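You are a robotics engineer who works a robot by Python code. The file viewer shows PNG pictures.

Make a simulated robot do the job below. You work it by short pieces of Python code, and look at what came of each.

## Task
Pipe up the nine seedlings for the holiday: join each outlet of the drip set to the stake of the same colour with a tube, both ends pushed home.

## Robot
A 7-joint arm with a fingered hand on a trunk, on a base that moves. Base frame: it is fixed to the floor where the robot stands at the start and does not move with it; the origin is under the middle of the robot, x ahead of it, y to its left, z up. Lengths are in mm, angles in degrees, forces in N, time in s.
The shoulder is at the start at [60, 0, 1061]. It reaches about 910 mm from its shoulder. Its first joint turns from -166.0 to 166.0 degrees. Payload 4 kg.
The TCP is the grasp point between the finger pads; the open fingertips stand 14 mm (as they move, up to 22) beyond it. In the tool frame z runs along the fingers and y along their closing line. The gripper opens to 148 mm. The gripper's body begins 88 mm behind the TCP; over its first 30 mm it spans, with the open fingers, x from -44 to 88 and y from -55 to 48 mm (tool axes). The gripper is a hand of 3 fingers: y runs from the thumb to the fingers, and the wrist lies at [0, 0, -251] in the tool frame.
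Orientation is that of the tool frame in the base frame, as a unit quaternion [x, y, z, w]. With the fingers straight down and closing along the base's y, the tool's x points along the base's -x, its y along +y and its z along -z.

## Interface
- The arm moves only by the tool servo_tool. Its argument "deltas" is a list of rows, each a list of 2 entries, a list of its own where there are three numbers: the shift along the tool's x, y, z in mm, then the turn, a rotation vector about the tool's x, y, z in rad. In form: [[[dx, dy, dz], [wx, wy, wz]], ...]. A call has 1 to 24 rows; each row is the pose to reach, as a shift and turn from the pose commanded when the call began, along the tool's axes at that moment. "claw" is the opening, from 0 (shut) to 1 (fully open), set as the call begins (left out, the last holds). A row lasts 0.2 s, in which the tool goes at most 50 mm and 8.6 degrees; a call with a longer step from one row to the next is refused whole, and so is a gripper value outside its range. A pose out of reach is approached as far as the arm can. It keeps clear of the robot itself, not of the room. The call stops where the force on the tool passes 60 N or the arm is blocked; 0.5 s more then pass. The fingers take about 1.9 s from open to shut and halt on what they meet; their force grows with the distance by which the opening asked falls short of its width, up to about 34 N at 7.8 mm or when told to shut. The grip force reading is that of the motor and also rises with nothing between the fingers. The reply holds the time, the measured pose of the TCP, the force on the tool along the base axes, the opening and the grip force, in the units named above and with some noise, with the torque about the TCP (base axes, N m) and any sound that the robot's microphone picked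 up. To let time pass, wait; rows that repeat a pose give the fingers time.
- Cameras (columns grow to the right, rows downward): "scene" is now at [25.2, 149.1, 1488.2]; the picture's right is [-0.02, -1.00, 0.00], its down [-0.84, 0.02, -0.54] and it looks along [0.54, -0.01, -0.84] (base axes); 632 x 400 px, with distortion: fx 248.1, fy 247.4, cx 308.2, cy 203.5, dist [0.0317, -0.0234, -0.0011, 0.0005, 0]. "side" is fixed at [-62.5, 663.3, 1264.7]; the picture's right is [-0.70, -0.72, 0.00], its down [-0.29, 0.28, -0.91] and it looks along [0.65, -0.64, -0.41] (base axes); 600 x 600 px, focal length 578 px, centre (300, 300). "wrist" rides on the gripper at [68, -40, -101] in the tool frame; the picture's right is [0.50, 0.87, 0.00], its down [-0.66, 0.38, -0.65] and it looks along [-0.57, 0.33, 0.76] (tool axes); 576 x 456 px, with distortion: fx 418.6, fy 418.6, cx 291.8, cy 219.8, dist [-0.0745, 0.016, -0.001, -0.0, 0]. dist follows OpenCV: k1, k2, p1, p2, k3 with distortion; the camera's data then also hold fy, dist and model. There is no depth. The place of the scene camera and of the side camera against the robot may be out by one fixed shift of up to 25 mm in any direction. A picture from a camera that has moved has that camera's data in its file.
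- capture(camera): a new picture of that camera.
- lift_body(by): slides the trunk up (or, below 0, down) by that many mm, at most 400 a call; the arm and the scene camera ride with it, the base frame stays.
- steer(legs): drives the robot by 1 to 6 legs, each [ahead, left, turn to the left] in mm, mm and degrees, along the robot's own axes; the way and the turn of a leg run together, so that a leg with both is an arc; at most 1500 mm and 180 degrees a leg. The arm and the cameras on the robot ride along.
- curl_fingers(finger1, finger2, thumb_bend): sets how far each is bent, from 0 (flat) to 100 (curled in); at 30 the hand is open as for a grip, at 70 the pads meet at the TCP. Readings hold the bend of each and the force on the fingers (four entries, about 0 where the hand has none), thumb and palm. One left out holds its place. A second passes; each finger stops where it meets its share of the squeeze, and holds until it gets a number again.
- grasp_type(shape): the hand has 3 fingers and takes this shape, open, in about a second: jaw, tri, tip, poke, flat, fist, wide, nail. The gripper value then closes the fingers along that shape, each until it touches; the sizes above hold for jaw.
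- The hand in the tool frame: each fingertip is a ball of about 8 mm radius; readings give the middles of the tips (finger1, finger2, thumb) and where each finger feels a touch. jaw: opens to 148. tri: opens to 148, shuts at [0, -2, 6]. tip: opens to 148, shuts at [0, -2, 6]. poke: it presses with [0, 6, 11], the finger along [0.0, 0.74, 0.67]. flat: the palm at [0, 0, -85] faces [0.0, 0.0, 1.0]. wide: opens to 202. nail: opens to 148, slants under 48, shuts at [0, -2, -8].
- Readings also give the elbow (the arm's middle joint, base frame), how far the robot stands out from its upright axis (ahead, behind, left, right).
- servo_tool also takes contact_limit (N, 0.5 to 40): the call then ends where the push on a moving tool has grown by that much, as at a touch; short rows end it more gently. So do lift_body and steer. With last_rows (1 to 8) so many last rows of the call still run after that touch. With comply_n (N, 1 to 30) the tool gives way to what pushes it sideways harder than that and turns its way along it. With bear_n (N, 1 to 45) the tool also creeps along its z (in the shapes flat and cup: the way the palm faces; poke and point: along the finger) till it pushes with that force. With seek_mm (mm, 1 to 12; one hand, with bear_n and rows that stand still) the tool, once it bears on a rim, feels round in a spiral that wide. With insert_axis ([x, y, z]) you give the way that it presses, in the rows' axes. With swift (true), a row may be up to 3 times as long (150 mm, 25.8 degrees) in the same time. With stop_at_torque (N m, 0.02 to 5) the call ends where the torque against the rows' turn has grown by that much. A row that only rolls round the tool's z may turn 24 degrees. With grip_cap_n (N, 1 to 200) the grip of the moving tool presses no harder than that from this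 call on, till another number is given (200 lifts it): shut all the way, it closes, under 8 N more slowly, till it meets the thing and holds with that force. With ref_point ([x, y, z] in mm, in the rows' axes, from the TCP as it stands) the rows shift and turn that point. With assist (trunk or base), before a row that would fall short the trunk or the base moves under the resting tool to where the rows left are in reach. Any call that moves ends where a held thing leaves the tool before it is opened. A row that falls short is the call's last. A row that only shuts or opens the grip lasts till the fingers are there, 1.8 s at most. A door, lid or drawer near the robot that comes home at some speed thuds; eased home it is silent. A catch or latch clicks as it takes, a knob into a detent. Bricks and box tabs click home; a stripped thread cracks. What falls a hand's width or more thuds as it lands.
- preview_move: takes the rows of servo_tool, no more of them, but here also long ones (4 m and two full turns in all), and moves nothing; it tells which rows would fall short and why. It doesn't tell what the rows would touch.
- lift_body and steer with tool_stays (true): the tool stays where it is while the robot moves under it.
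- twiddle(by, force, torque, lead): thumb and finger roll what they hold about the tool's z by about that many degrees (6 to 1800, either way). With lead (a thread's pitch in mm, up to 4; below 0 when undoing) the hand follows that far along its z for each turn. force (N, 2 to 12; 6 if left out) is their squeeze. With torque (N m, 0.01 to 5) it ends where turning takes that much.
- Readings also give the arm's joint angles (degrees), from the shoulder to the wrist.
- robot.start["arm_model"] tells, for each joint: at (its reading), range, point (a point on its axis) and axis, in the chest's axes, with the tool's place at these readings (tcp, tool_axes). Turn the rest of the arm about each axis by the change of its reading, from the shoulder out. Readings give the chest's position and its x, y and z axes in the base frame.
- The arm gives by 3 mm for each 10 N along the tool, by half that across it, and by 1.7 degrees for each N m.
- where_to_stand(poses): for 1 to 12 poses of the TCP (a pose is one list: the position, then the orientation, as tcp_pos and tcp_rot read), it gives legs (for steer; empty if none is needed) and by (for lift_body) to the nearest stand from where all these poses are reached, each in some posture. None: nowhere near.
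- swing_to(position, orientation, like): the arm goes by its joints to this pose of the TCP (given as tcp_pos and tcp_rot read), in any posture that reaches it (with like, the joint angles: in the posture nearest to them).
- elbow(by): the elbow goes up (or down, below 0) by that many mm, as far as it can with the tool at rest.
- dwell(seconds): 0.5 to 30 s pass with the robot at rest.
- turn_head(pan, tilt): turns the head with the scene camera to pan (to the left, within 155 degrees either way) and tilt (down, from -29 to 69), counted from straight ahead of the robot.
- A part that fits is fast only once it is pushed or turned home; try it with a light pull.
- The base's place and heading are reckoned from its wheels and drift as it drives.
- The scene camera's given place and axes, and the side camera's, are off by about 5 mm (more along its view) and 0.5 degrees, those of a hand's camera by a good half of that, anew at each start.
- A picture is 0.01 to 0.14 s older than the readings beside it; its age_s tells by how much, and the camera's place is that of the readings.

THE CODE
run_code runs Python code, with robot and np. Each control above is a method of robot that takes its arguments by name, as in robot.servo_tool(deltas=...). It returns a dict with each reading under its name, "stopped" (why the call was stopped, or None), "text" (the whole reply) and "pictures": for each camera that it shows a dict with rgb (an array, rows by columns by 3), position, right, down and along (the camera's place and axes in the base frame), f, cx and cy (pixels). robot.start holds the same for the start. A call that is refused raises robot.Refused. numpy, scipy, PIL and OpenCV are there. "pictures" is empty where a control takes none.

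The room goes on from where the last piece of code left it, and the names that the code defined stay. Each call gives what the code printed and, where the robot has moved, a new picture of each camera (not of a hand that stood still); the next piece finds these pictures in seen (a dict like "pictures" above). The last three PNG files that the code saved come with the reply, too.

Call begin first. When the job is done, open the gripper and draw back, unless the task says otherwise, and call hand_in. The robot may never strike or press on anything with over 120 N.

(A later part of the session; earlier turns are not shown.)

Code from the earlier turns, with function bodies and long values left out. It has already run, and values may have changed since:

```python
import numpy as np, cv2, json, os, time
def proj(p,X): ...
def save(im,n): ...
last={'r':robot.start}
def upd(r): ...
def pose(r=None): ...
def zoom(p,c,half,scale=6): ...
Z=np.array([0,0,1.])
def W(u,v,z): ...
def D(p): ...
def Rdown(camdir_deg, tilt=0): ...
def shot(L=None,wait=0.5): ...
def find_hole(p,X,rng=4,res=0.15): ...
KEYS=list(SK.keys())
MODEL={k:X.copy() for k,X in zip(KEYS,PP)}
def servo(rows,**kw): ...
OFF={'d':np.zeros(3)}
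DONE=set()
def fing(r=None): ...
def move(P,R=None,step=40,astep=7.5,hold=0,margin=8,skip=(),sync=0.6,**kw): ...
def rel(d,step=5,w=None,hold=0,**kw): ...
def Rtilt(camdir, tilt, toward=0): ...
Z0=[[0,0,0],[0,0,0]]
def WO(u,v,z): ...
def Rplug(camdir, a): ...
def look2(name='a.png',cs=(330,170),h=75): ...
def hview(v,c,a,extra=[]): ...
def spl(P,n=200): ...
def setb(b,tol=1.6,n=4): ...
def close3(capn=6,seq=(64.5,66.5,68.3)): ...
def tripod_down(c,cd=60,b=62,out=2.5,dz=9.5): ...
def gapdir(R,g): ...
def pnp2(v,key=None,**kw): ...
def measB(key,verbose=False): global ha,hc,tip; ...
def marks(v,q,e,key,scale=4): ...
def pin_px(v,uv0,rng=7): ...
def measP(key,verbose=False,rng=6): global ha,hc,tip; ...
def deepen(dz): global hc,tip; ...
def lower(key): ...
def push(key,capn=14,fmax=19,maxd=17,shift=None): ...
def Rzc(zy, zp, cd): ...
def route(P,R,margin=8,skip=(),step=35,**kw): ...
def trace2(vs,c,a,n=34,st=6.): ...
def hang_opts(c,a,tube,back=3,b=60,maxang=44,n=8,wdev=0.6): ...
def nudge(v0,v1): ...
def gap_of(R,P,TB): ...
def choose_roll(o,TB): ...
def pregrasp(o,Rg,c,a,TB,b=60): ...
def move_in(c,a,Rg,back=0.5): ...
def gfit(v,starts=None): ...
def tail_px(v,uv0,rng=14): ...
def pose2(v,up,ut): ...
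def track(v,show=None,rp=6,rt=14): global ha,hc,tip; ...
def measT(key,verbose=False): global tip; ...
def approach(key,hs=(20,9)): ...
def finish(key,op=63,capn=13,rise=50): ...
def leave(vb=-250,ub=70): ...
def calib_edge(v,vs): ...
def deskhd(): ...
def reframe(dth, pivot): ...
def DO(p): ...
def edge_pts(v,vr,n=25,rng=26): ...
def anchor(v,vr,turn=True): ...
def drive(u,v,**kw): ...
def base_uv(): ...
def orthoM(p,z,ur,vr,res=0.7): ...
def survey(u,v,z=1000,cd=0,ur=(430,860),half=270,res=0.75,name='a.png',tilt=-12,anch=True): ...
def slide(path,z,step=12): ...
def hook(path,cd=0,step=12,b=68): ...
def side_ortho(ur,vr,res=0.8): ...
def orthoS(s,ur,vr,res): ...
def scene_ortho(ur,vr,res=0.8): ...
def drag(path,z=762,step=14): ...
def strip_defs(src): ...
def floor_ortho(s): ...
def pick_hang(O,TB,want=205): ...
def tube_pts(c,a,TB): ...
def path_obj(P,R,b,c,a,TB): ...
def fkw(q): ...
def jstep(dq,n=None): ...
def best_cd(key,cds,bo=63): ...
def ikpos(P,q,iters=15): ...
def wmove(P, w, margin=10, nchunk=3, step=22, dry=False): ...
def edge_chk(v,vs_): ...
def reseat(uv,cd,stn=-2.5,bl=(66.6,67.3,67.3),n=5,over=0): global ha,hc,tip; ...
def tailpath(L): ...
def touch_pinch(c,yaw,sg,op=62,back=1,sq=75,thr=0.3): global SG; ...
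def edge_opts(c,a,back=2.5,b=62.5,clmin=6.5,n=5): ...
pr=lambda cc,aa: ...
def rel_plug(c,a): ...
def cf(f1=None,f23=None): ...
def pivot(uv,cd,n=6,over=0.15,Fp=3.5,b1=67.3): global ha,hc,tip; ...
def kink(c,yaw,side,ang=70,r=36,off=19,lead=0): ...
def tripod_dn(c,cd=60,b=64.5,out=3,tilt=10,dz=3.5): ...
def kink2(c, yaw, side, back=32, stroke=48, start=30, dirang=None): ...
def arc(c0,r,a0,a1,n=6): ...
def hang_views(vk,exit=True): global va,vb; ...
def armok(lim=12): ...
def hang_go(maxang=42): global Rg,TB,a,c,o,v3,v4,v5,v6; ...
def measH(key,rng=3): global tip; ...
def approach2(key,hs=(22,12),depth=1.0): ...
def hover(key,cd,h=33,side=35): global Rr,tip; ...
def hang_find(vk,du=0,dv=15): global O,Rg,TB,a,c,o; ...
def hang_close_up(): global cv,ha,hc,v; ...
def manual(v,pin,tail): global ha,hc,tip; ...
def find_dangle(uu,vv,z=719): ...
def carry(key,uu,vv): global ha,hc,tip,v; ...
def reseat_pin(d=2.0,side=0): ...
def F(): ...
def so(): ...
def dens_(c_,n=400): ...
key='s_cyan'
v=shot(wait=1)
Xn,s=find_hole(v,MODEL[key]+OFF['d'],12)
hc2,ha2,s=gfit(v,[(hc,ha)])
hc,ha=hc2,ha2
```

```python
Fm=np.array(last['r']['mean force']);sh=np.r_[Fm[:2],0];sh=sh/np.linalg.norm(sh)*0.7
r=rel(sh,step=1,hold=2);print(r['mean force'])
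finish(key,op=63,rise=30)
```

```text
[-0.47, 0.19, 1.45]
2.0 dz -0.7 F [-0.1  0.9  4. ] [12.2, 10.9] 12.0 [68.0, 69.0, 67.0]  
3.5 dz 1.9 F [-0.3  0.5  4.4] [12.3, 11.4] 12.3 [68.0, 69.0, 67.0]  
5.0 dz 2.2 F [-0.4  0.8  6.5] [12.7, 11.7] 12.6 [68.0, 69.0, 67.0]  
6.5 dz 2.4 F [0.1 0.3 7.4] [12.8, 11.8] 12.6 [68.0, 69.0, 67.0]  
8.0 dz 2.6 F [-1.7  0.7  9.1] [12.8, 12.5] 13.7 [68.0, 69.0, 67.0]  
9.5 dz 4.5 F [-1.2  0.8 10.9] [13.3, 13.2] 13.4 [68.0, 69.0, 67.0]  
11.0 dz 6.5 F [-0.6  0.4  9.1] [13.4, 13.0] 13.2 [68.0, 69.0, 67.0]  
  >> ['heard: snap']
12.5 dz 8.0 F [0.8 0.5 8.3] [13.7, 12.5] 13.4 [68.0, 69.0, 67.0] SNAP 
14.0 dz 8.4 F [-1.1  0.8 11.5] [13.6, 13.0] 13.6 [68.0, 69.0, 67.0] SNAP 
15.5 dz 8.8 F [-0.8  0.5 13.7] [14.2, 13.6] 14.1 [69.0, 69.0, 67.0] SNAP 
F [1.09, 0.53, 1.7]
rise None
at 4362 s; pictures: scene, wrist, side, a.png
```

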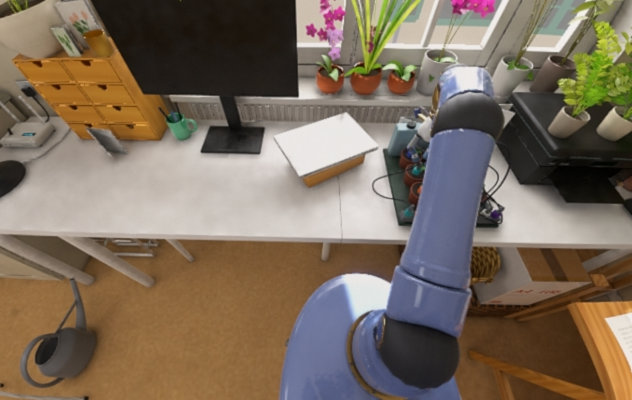

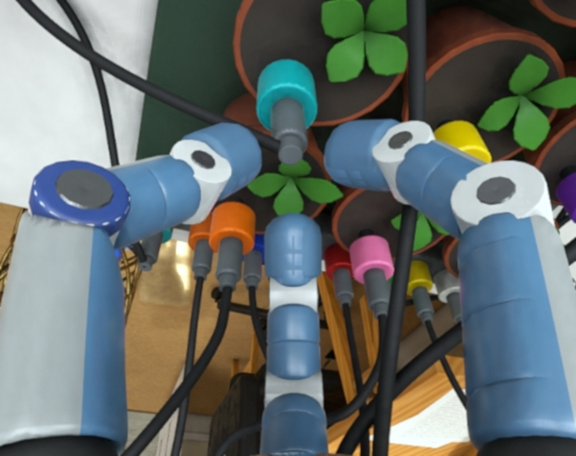

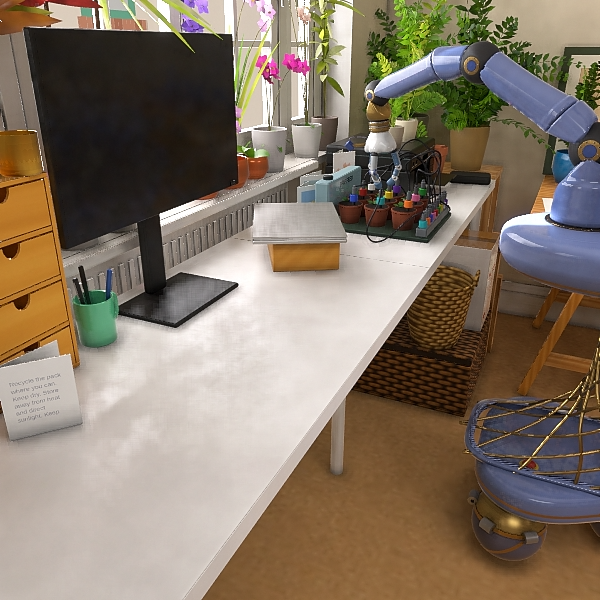

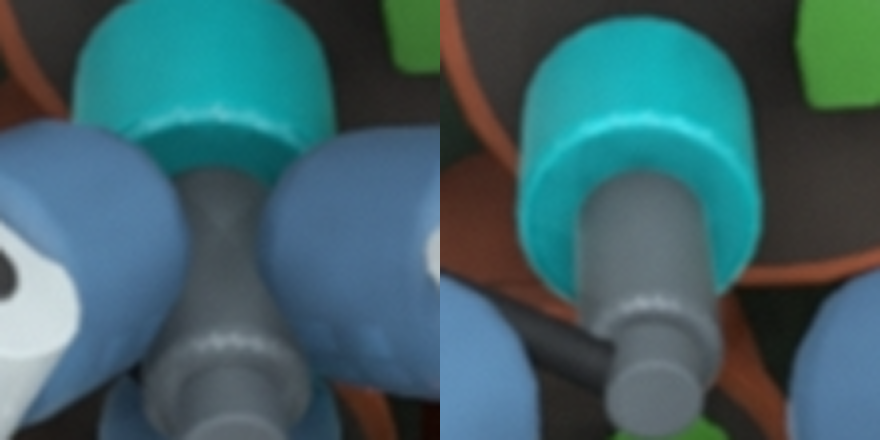

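```python
r=rel(W(0,15,45),step=6,contact_limit=3);print(r['stopped'],F())
r=rel(W(0,60,60),step=8,contact_limit=3);print(r['stopped'],F(),DO(pose()[0]))
move(WO(560,-850,1040),Rdown(-100),step=20)
setb([30,30,30]);print(len(DONE))
move(WO(470,-900,1010),Rtilt(-50,5,-50),step=20);vA=shot(wait=0.5)
look2('b.png')
```

```text
None [-0.5  0.   0.8]
None [ 0.  -0.3  0.3] [ 678.06 -919.17  991.4 ]
18
at 4377 s; pictures: scene, wrist, side, b.png
```

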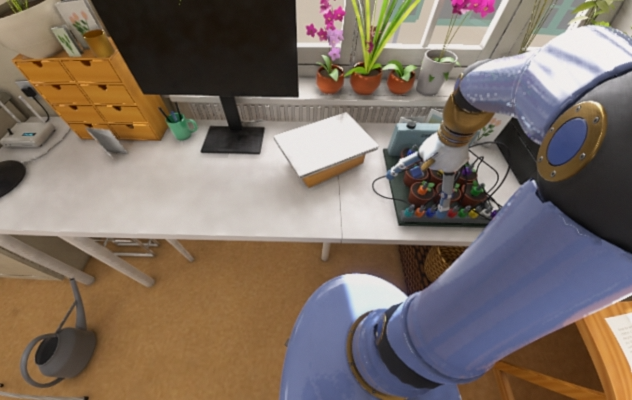

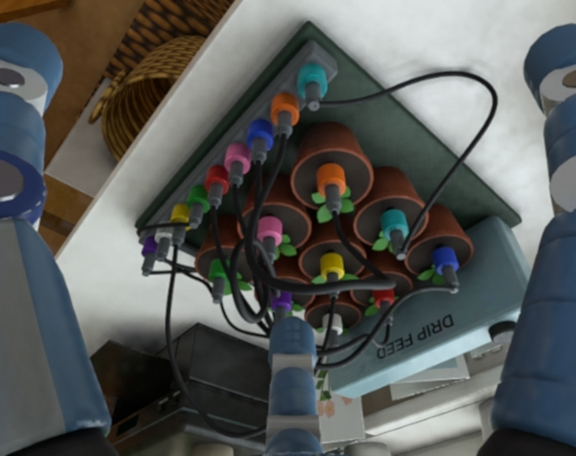

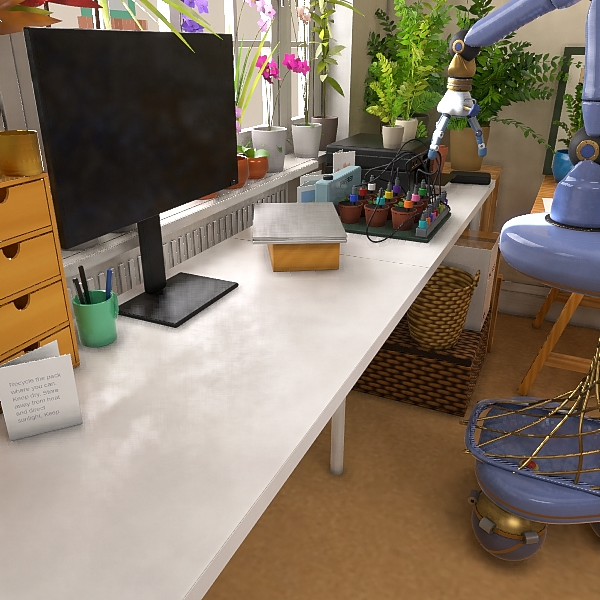

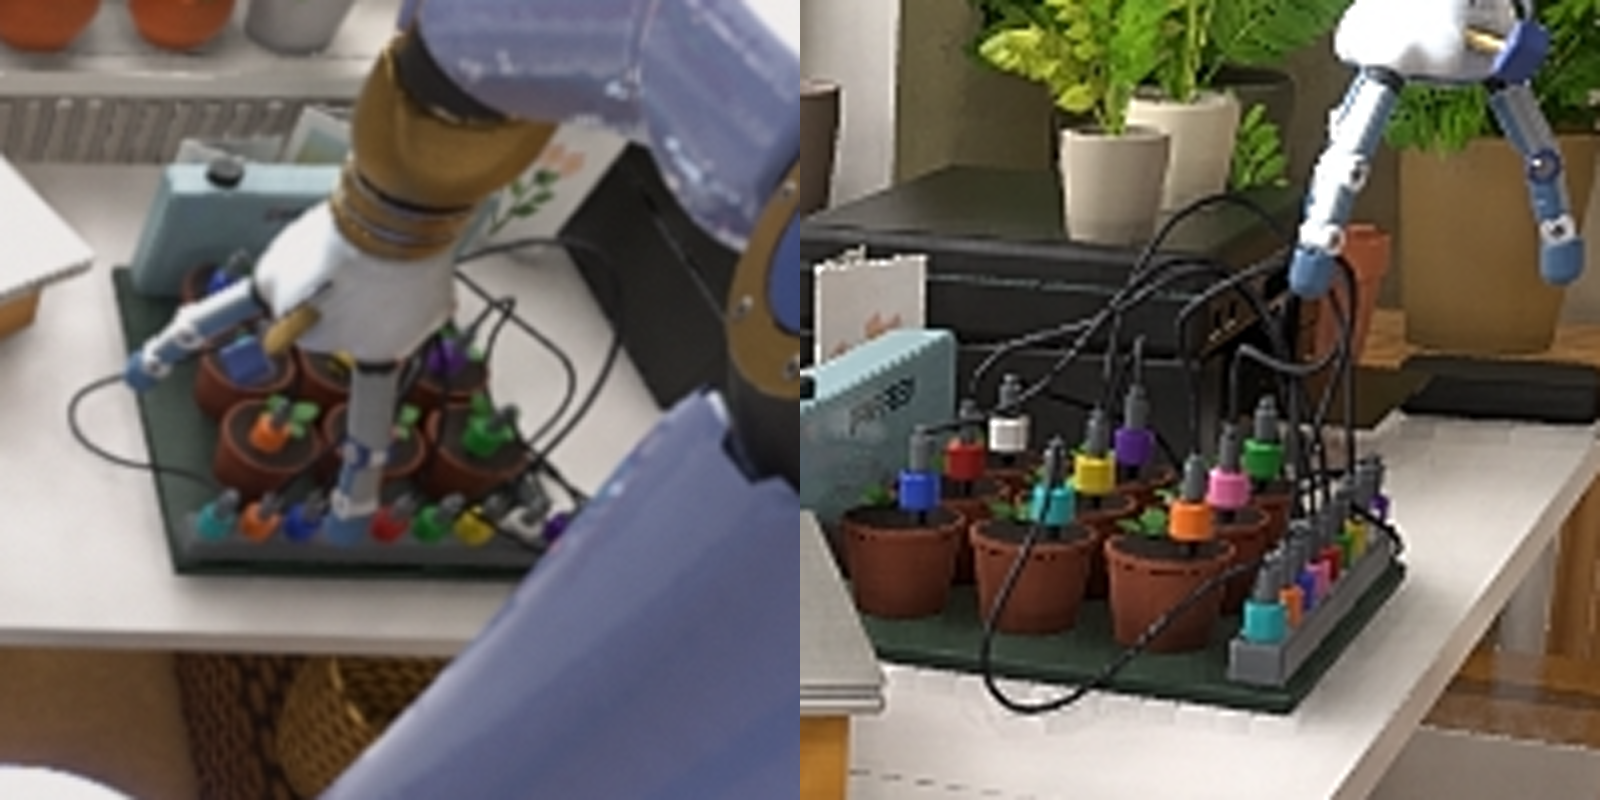

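```python
move(WO(420,-880,1030),Rdown(-20),step=20)
drive(-60,-900);print(base_uv(),DO(pose()[0]))
VS=[]
for (u_,v_,z_,cd_) in [(375,-1000,850,-8),(375,-1150,850,-12)]:
    route(WO(u_,v_,z_),Rtilt(cd_,22,cd_),step=20);VS.append(shot(wait=0.5));print(last['r']['joint angles'])
def up2(v,k=2):
    im=np.clip(v['rgb'].astype('f4')*1.25,0,255).astype('u1')[::-1,::-1];return cv2.resize(im,None,fx=k,fy=k,interpolation=cv2.INTER_CUBIC)
save(up2(VS[0]),'a.png');save(up2(VS[1]),'b.png')
```

```text
base [  15.24 -882.15] 14.8 None
[ -54.86 -892.6 ] [ 293.91 -991.34 1029.4 ]
[31.4, 16.8, 13.0, 139.7, 16.2, 2.4, -87.4]
[58.5, 26.1, 20.4, 124.8, 9.9, 11.2, -98.8]
at 4385 s; pictures: scene, wrist, side, a.png, b.png
```

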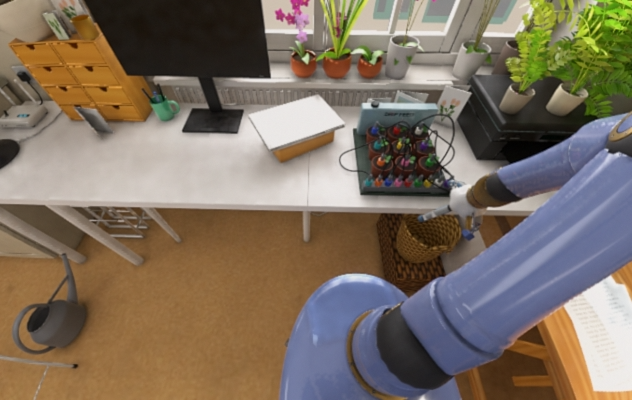

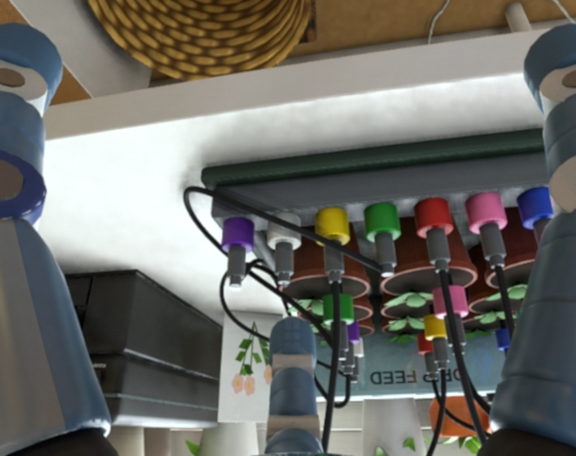

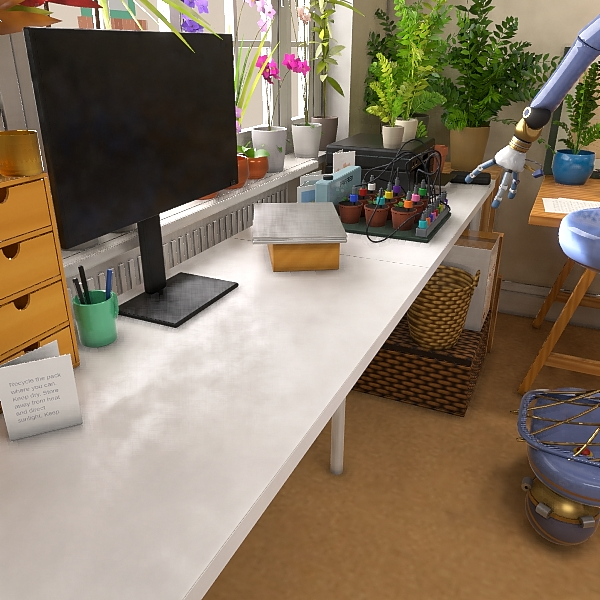

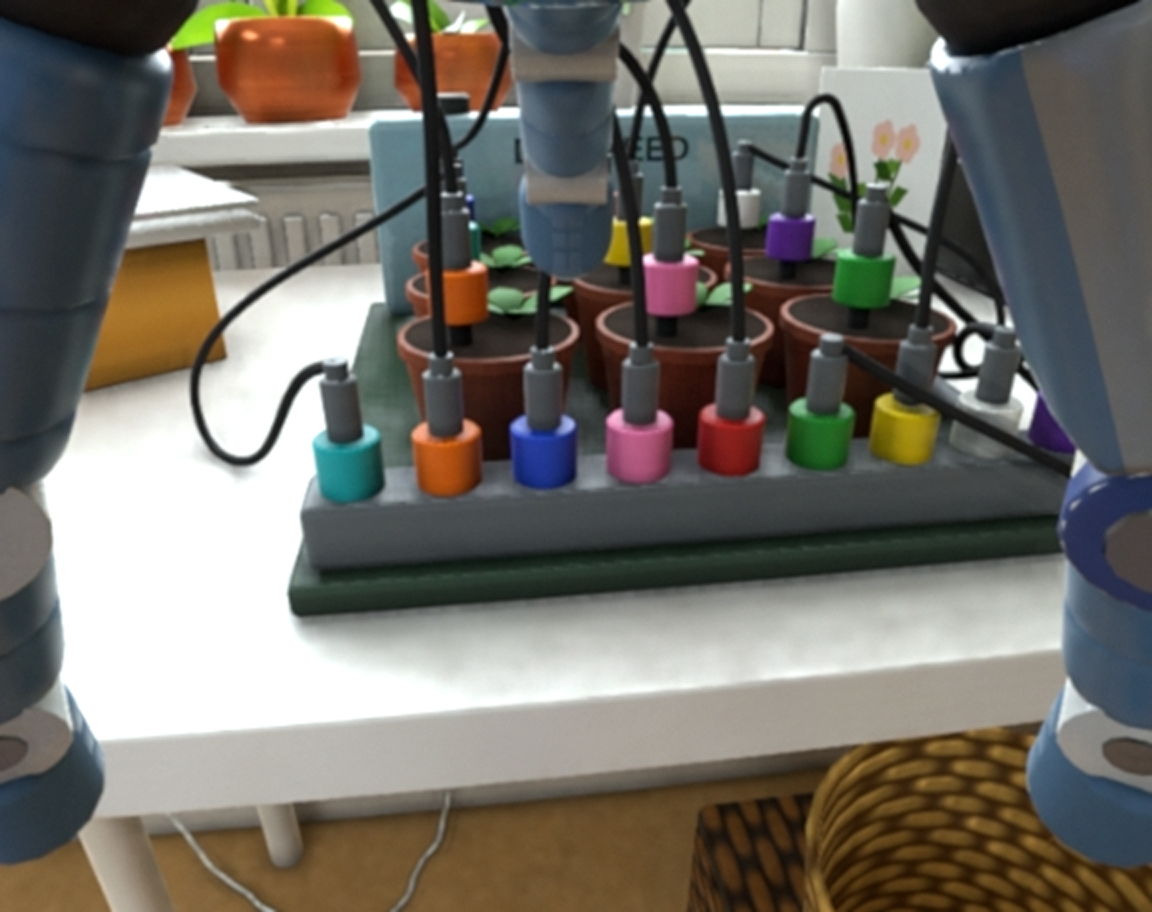

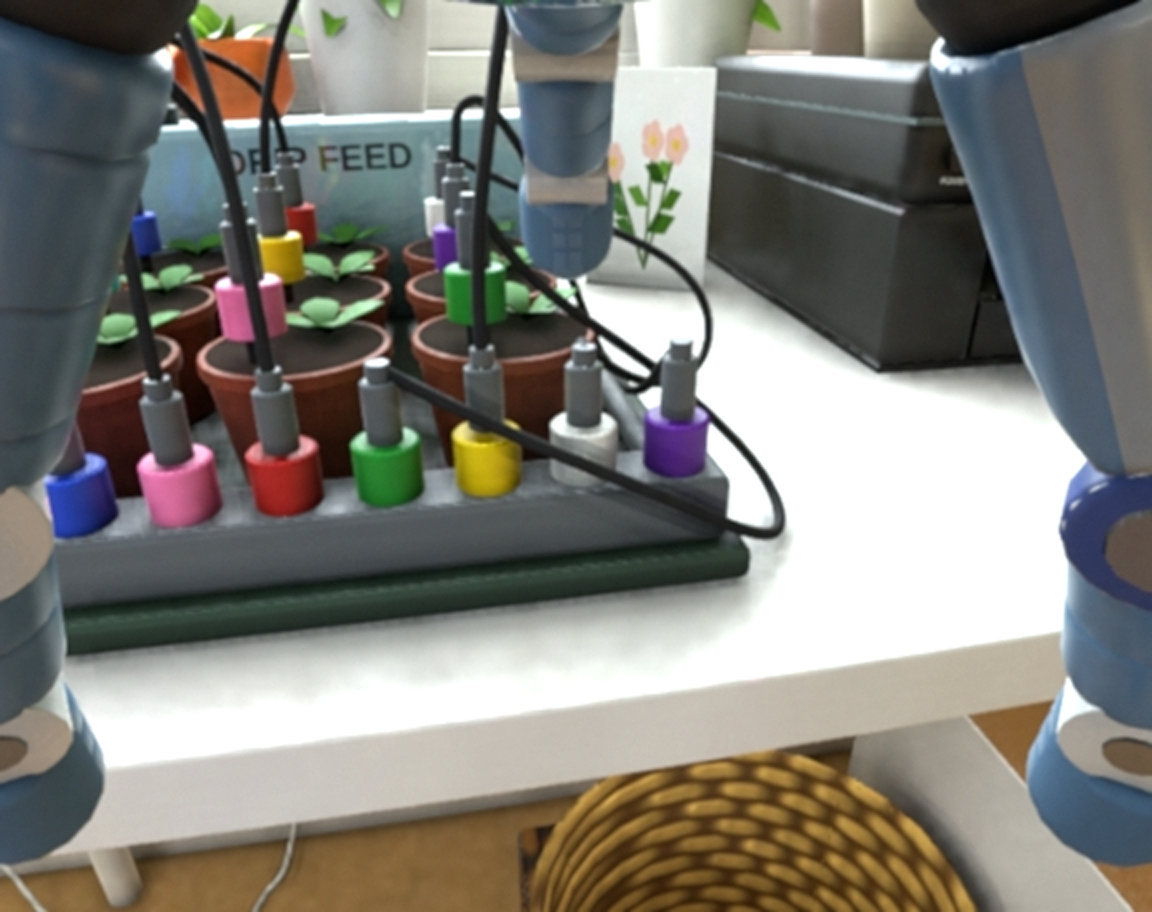

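```python
route(WO(360,-950,900),Rtilt(-20,15,-20),step=20)
route(WO(455,-850,900),Rtilt(-42,20,-42),step=20);v1=shot(wait=0.5)
route(WO(400,-900,980),Rtilt(-30,10,-30),step=20);v2=shot(wait=0.5)
save(up2(v1),'a.png')
ims=[]
for k in KEYS[9:]:
    uv=proj(v1,MODEL[k]+OFF['d']+Z*8);ims.append(zoom(v1,uv,32,3)[::-1,::-1])
save(np.hstack(ims),'b.png')
```

```text
at 4392 s; pictures: scene, wrist, side, a.png, b.png
```

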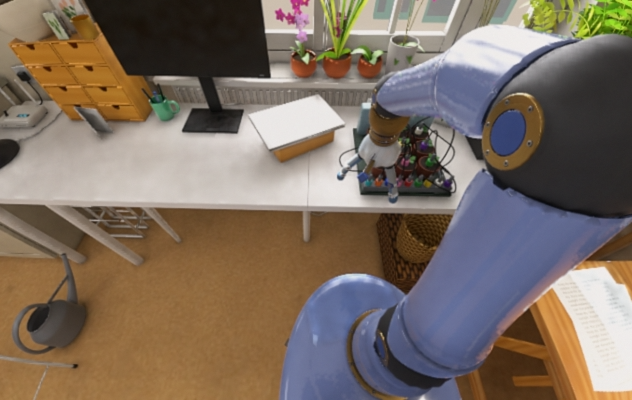

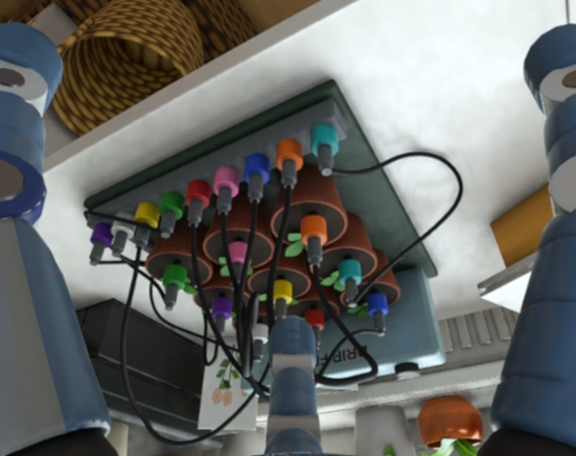

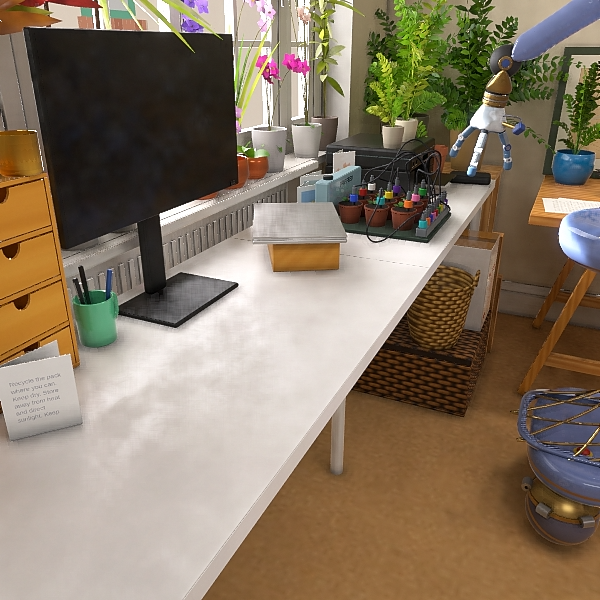

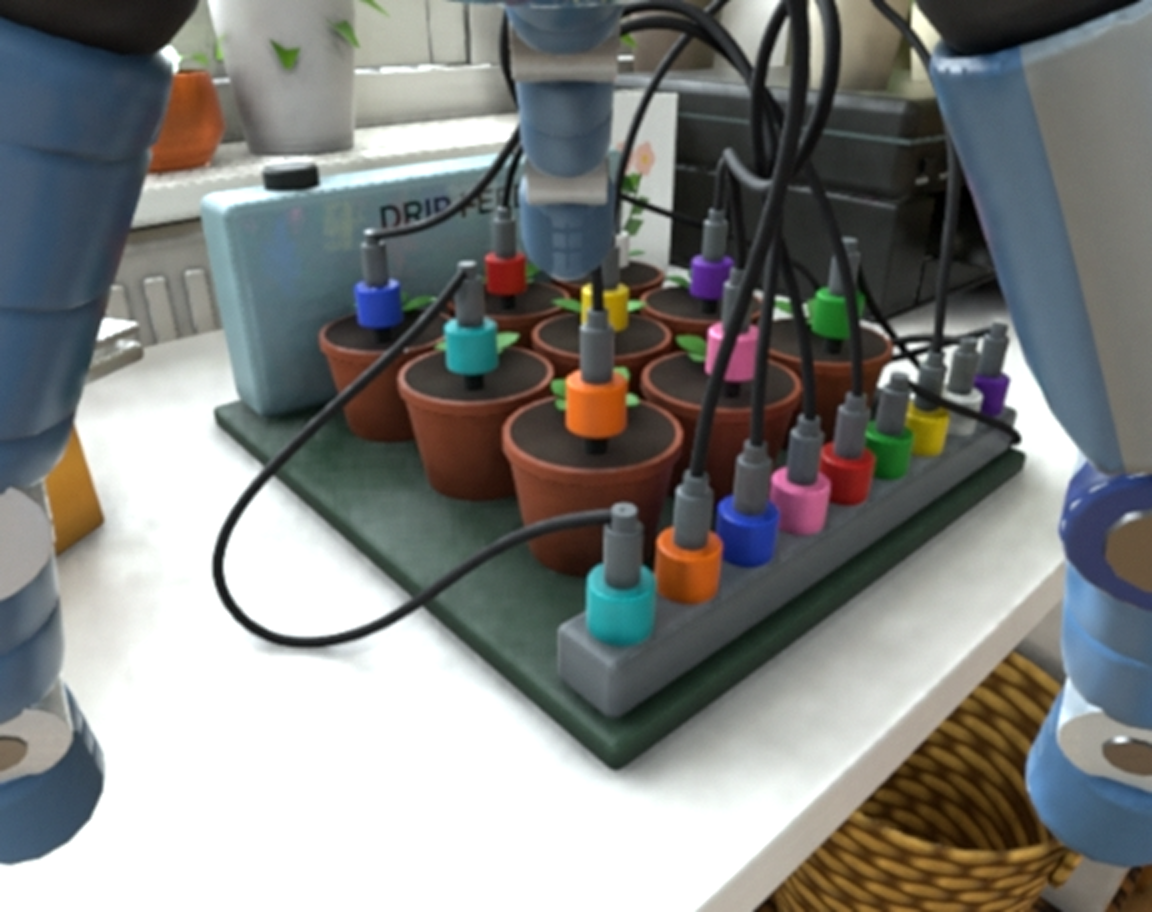

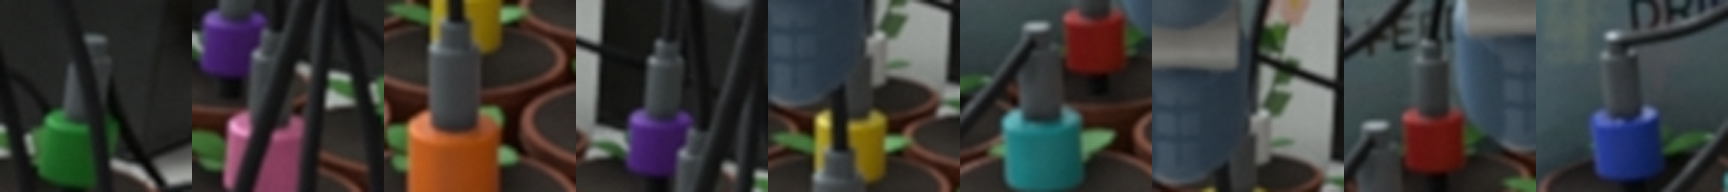

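```python
move(WO(330,-760,1060),Rdown(0),step=25)
servo([Z0]*3,claw=1,grip_cap_n=200)
r=upd(robot.dwell(seconds=3)); print(r['text'][:400]); print(DO(pose()[0]))
look2('b.png')
```

```text
time_s: 4397.9
tcp_pos: [575.9, -622.4, 1058.3]
tcp_rot: [0.135, 0.991, 0.001, -0.001]
contact_force: [0.6, 0.5, -0.8]
mean force: [-0.02, -0.09, -0.03]
moment: [-0.03, 0.04, -0.02]
gripper_width: 147.4
gripper_force: 0.1
shape: tri
bend: [30.0, 30.0, 30.0]
finger forces: [0.1, 0.1, 0.0, 0.0, 0.1, 0.0]
fingertips: [[70.7, 41.3, 5.8], [-71.7, 40.6, 6.8], [-0.1, -82.0, 5.9]]
joint angles: [-17.2, -0
[ 329.62 -758.29 1058.3 ]
at 4398 s; pictures: scene, wrist, side, b.png
```

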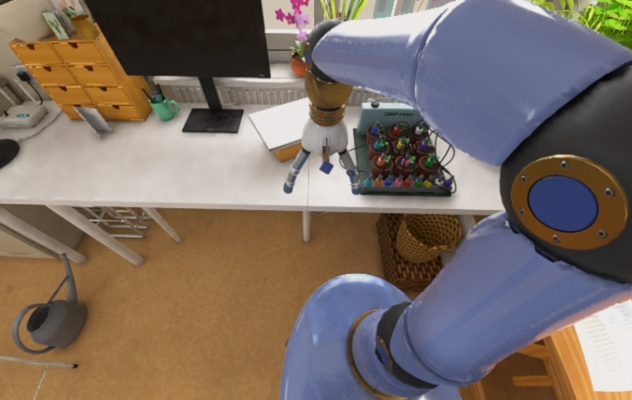

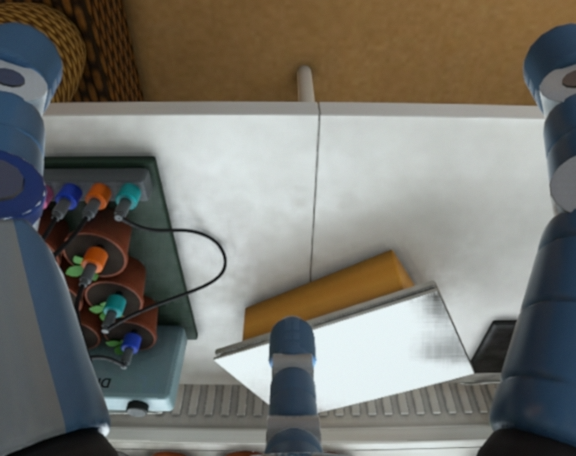

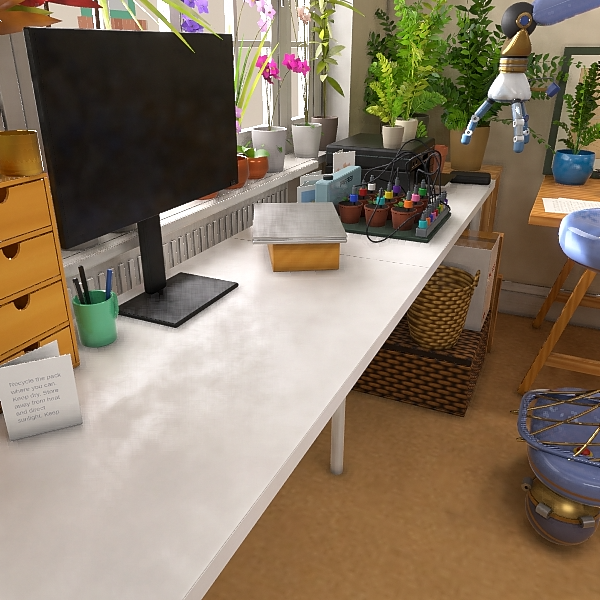

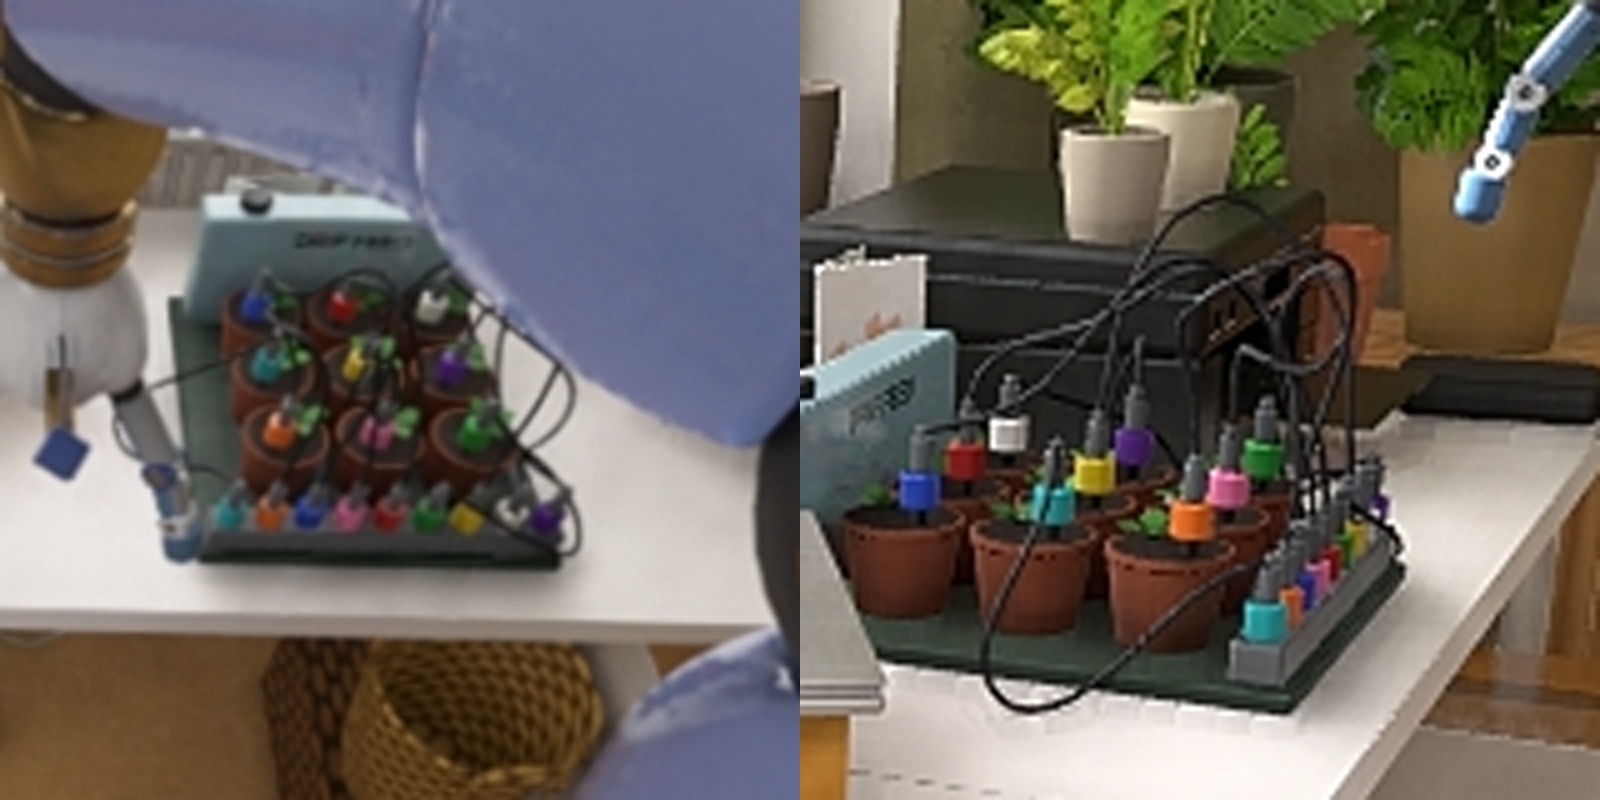

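Request:
hand_in()

```text
Handed in.
```

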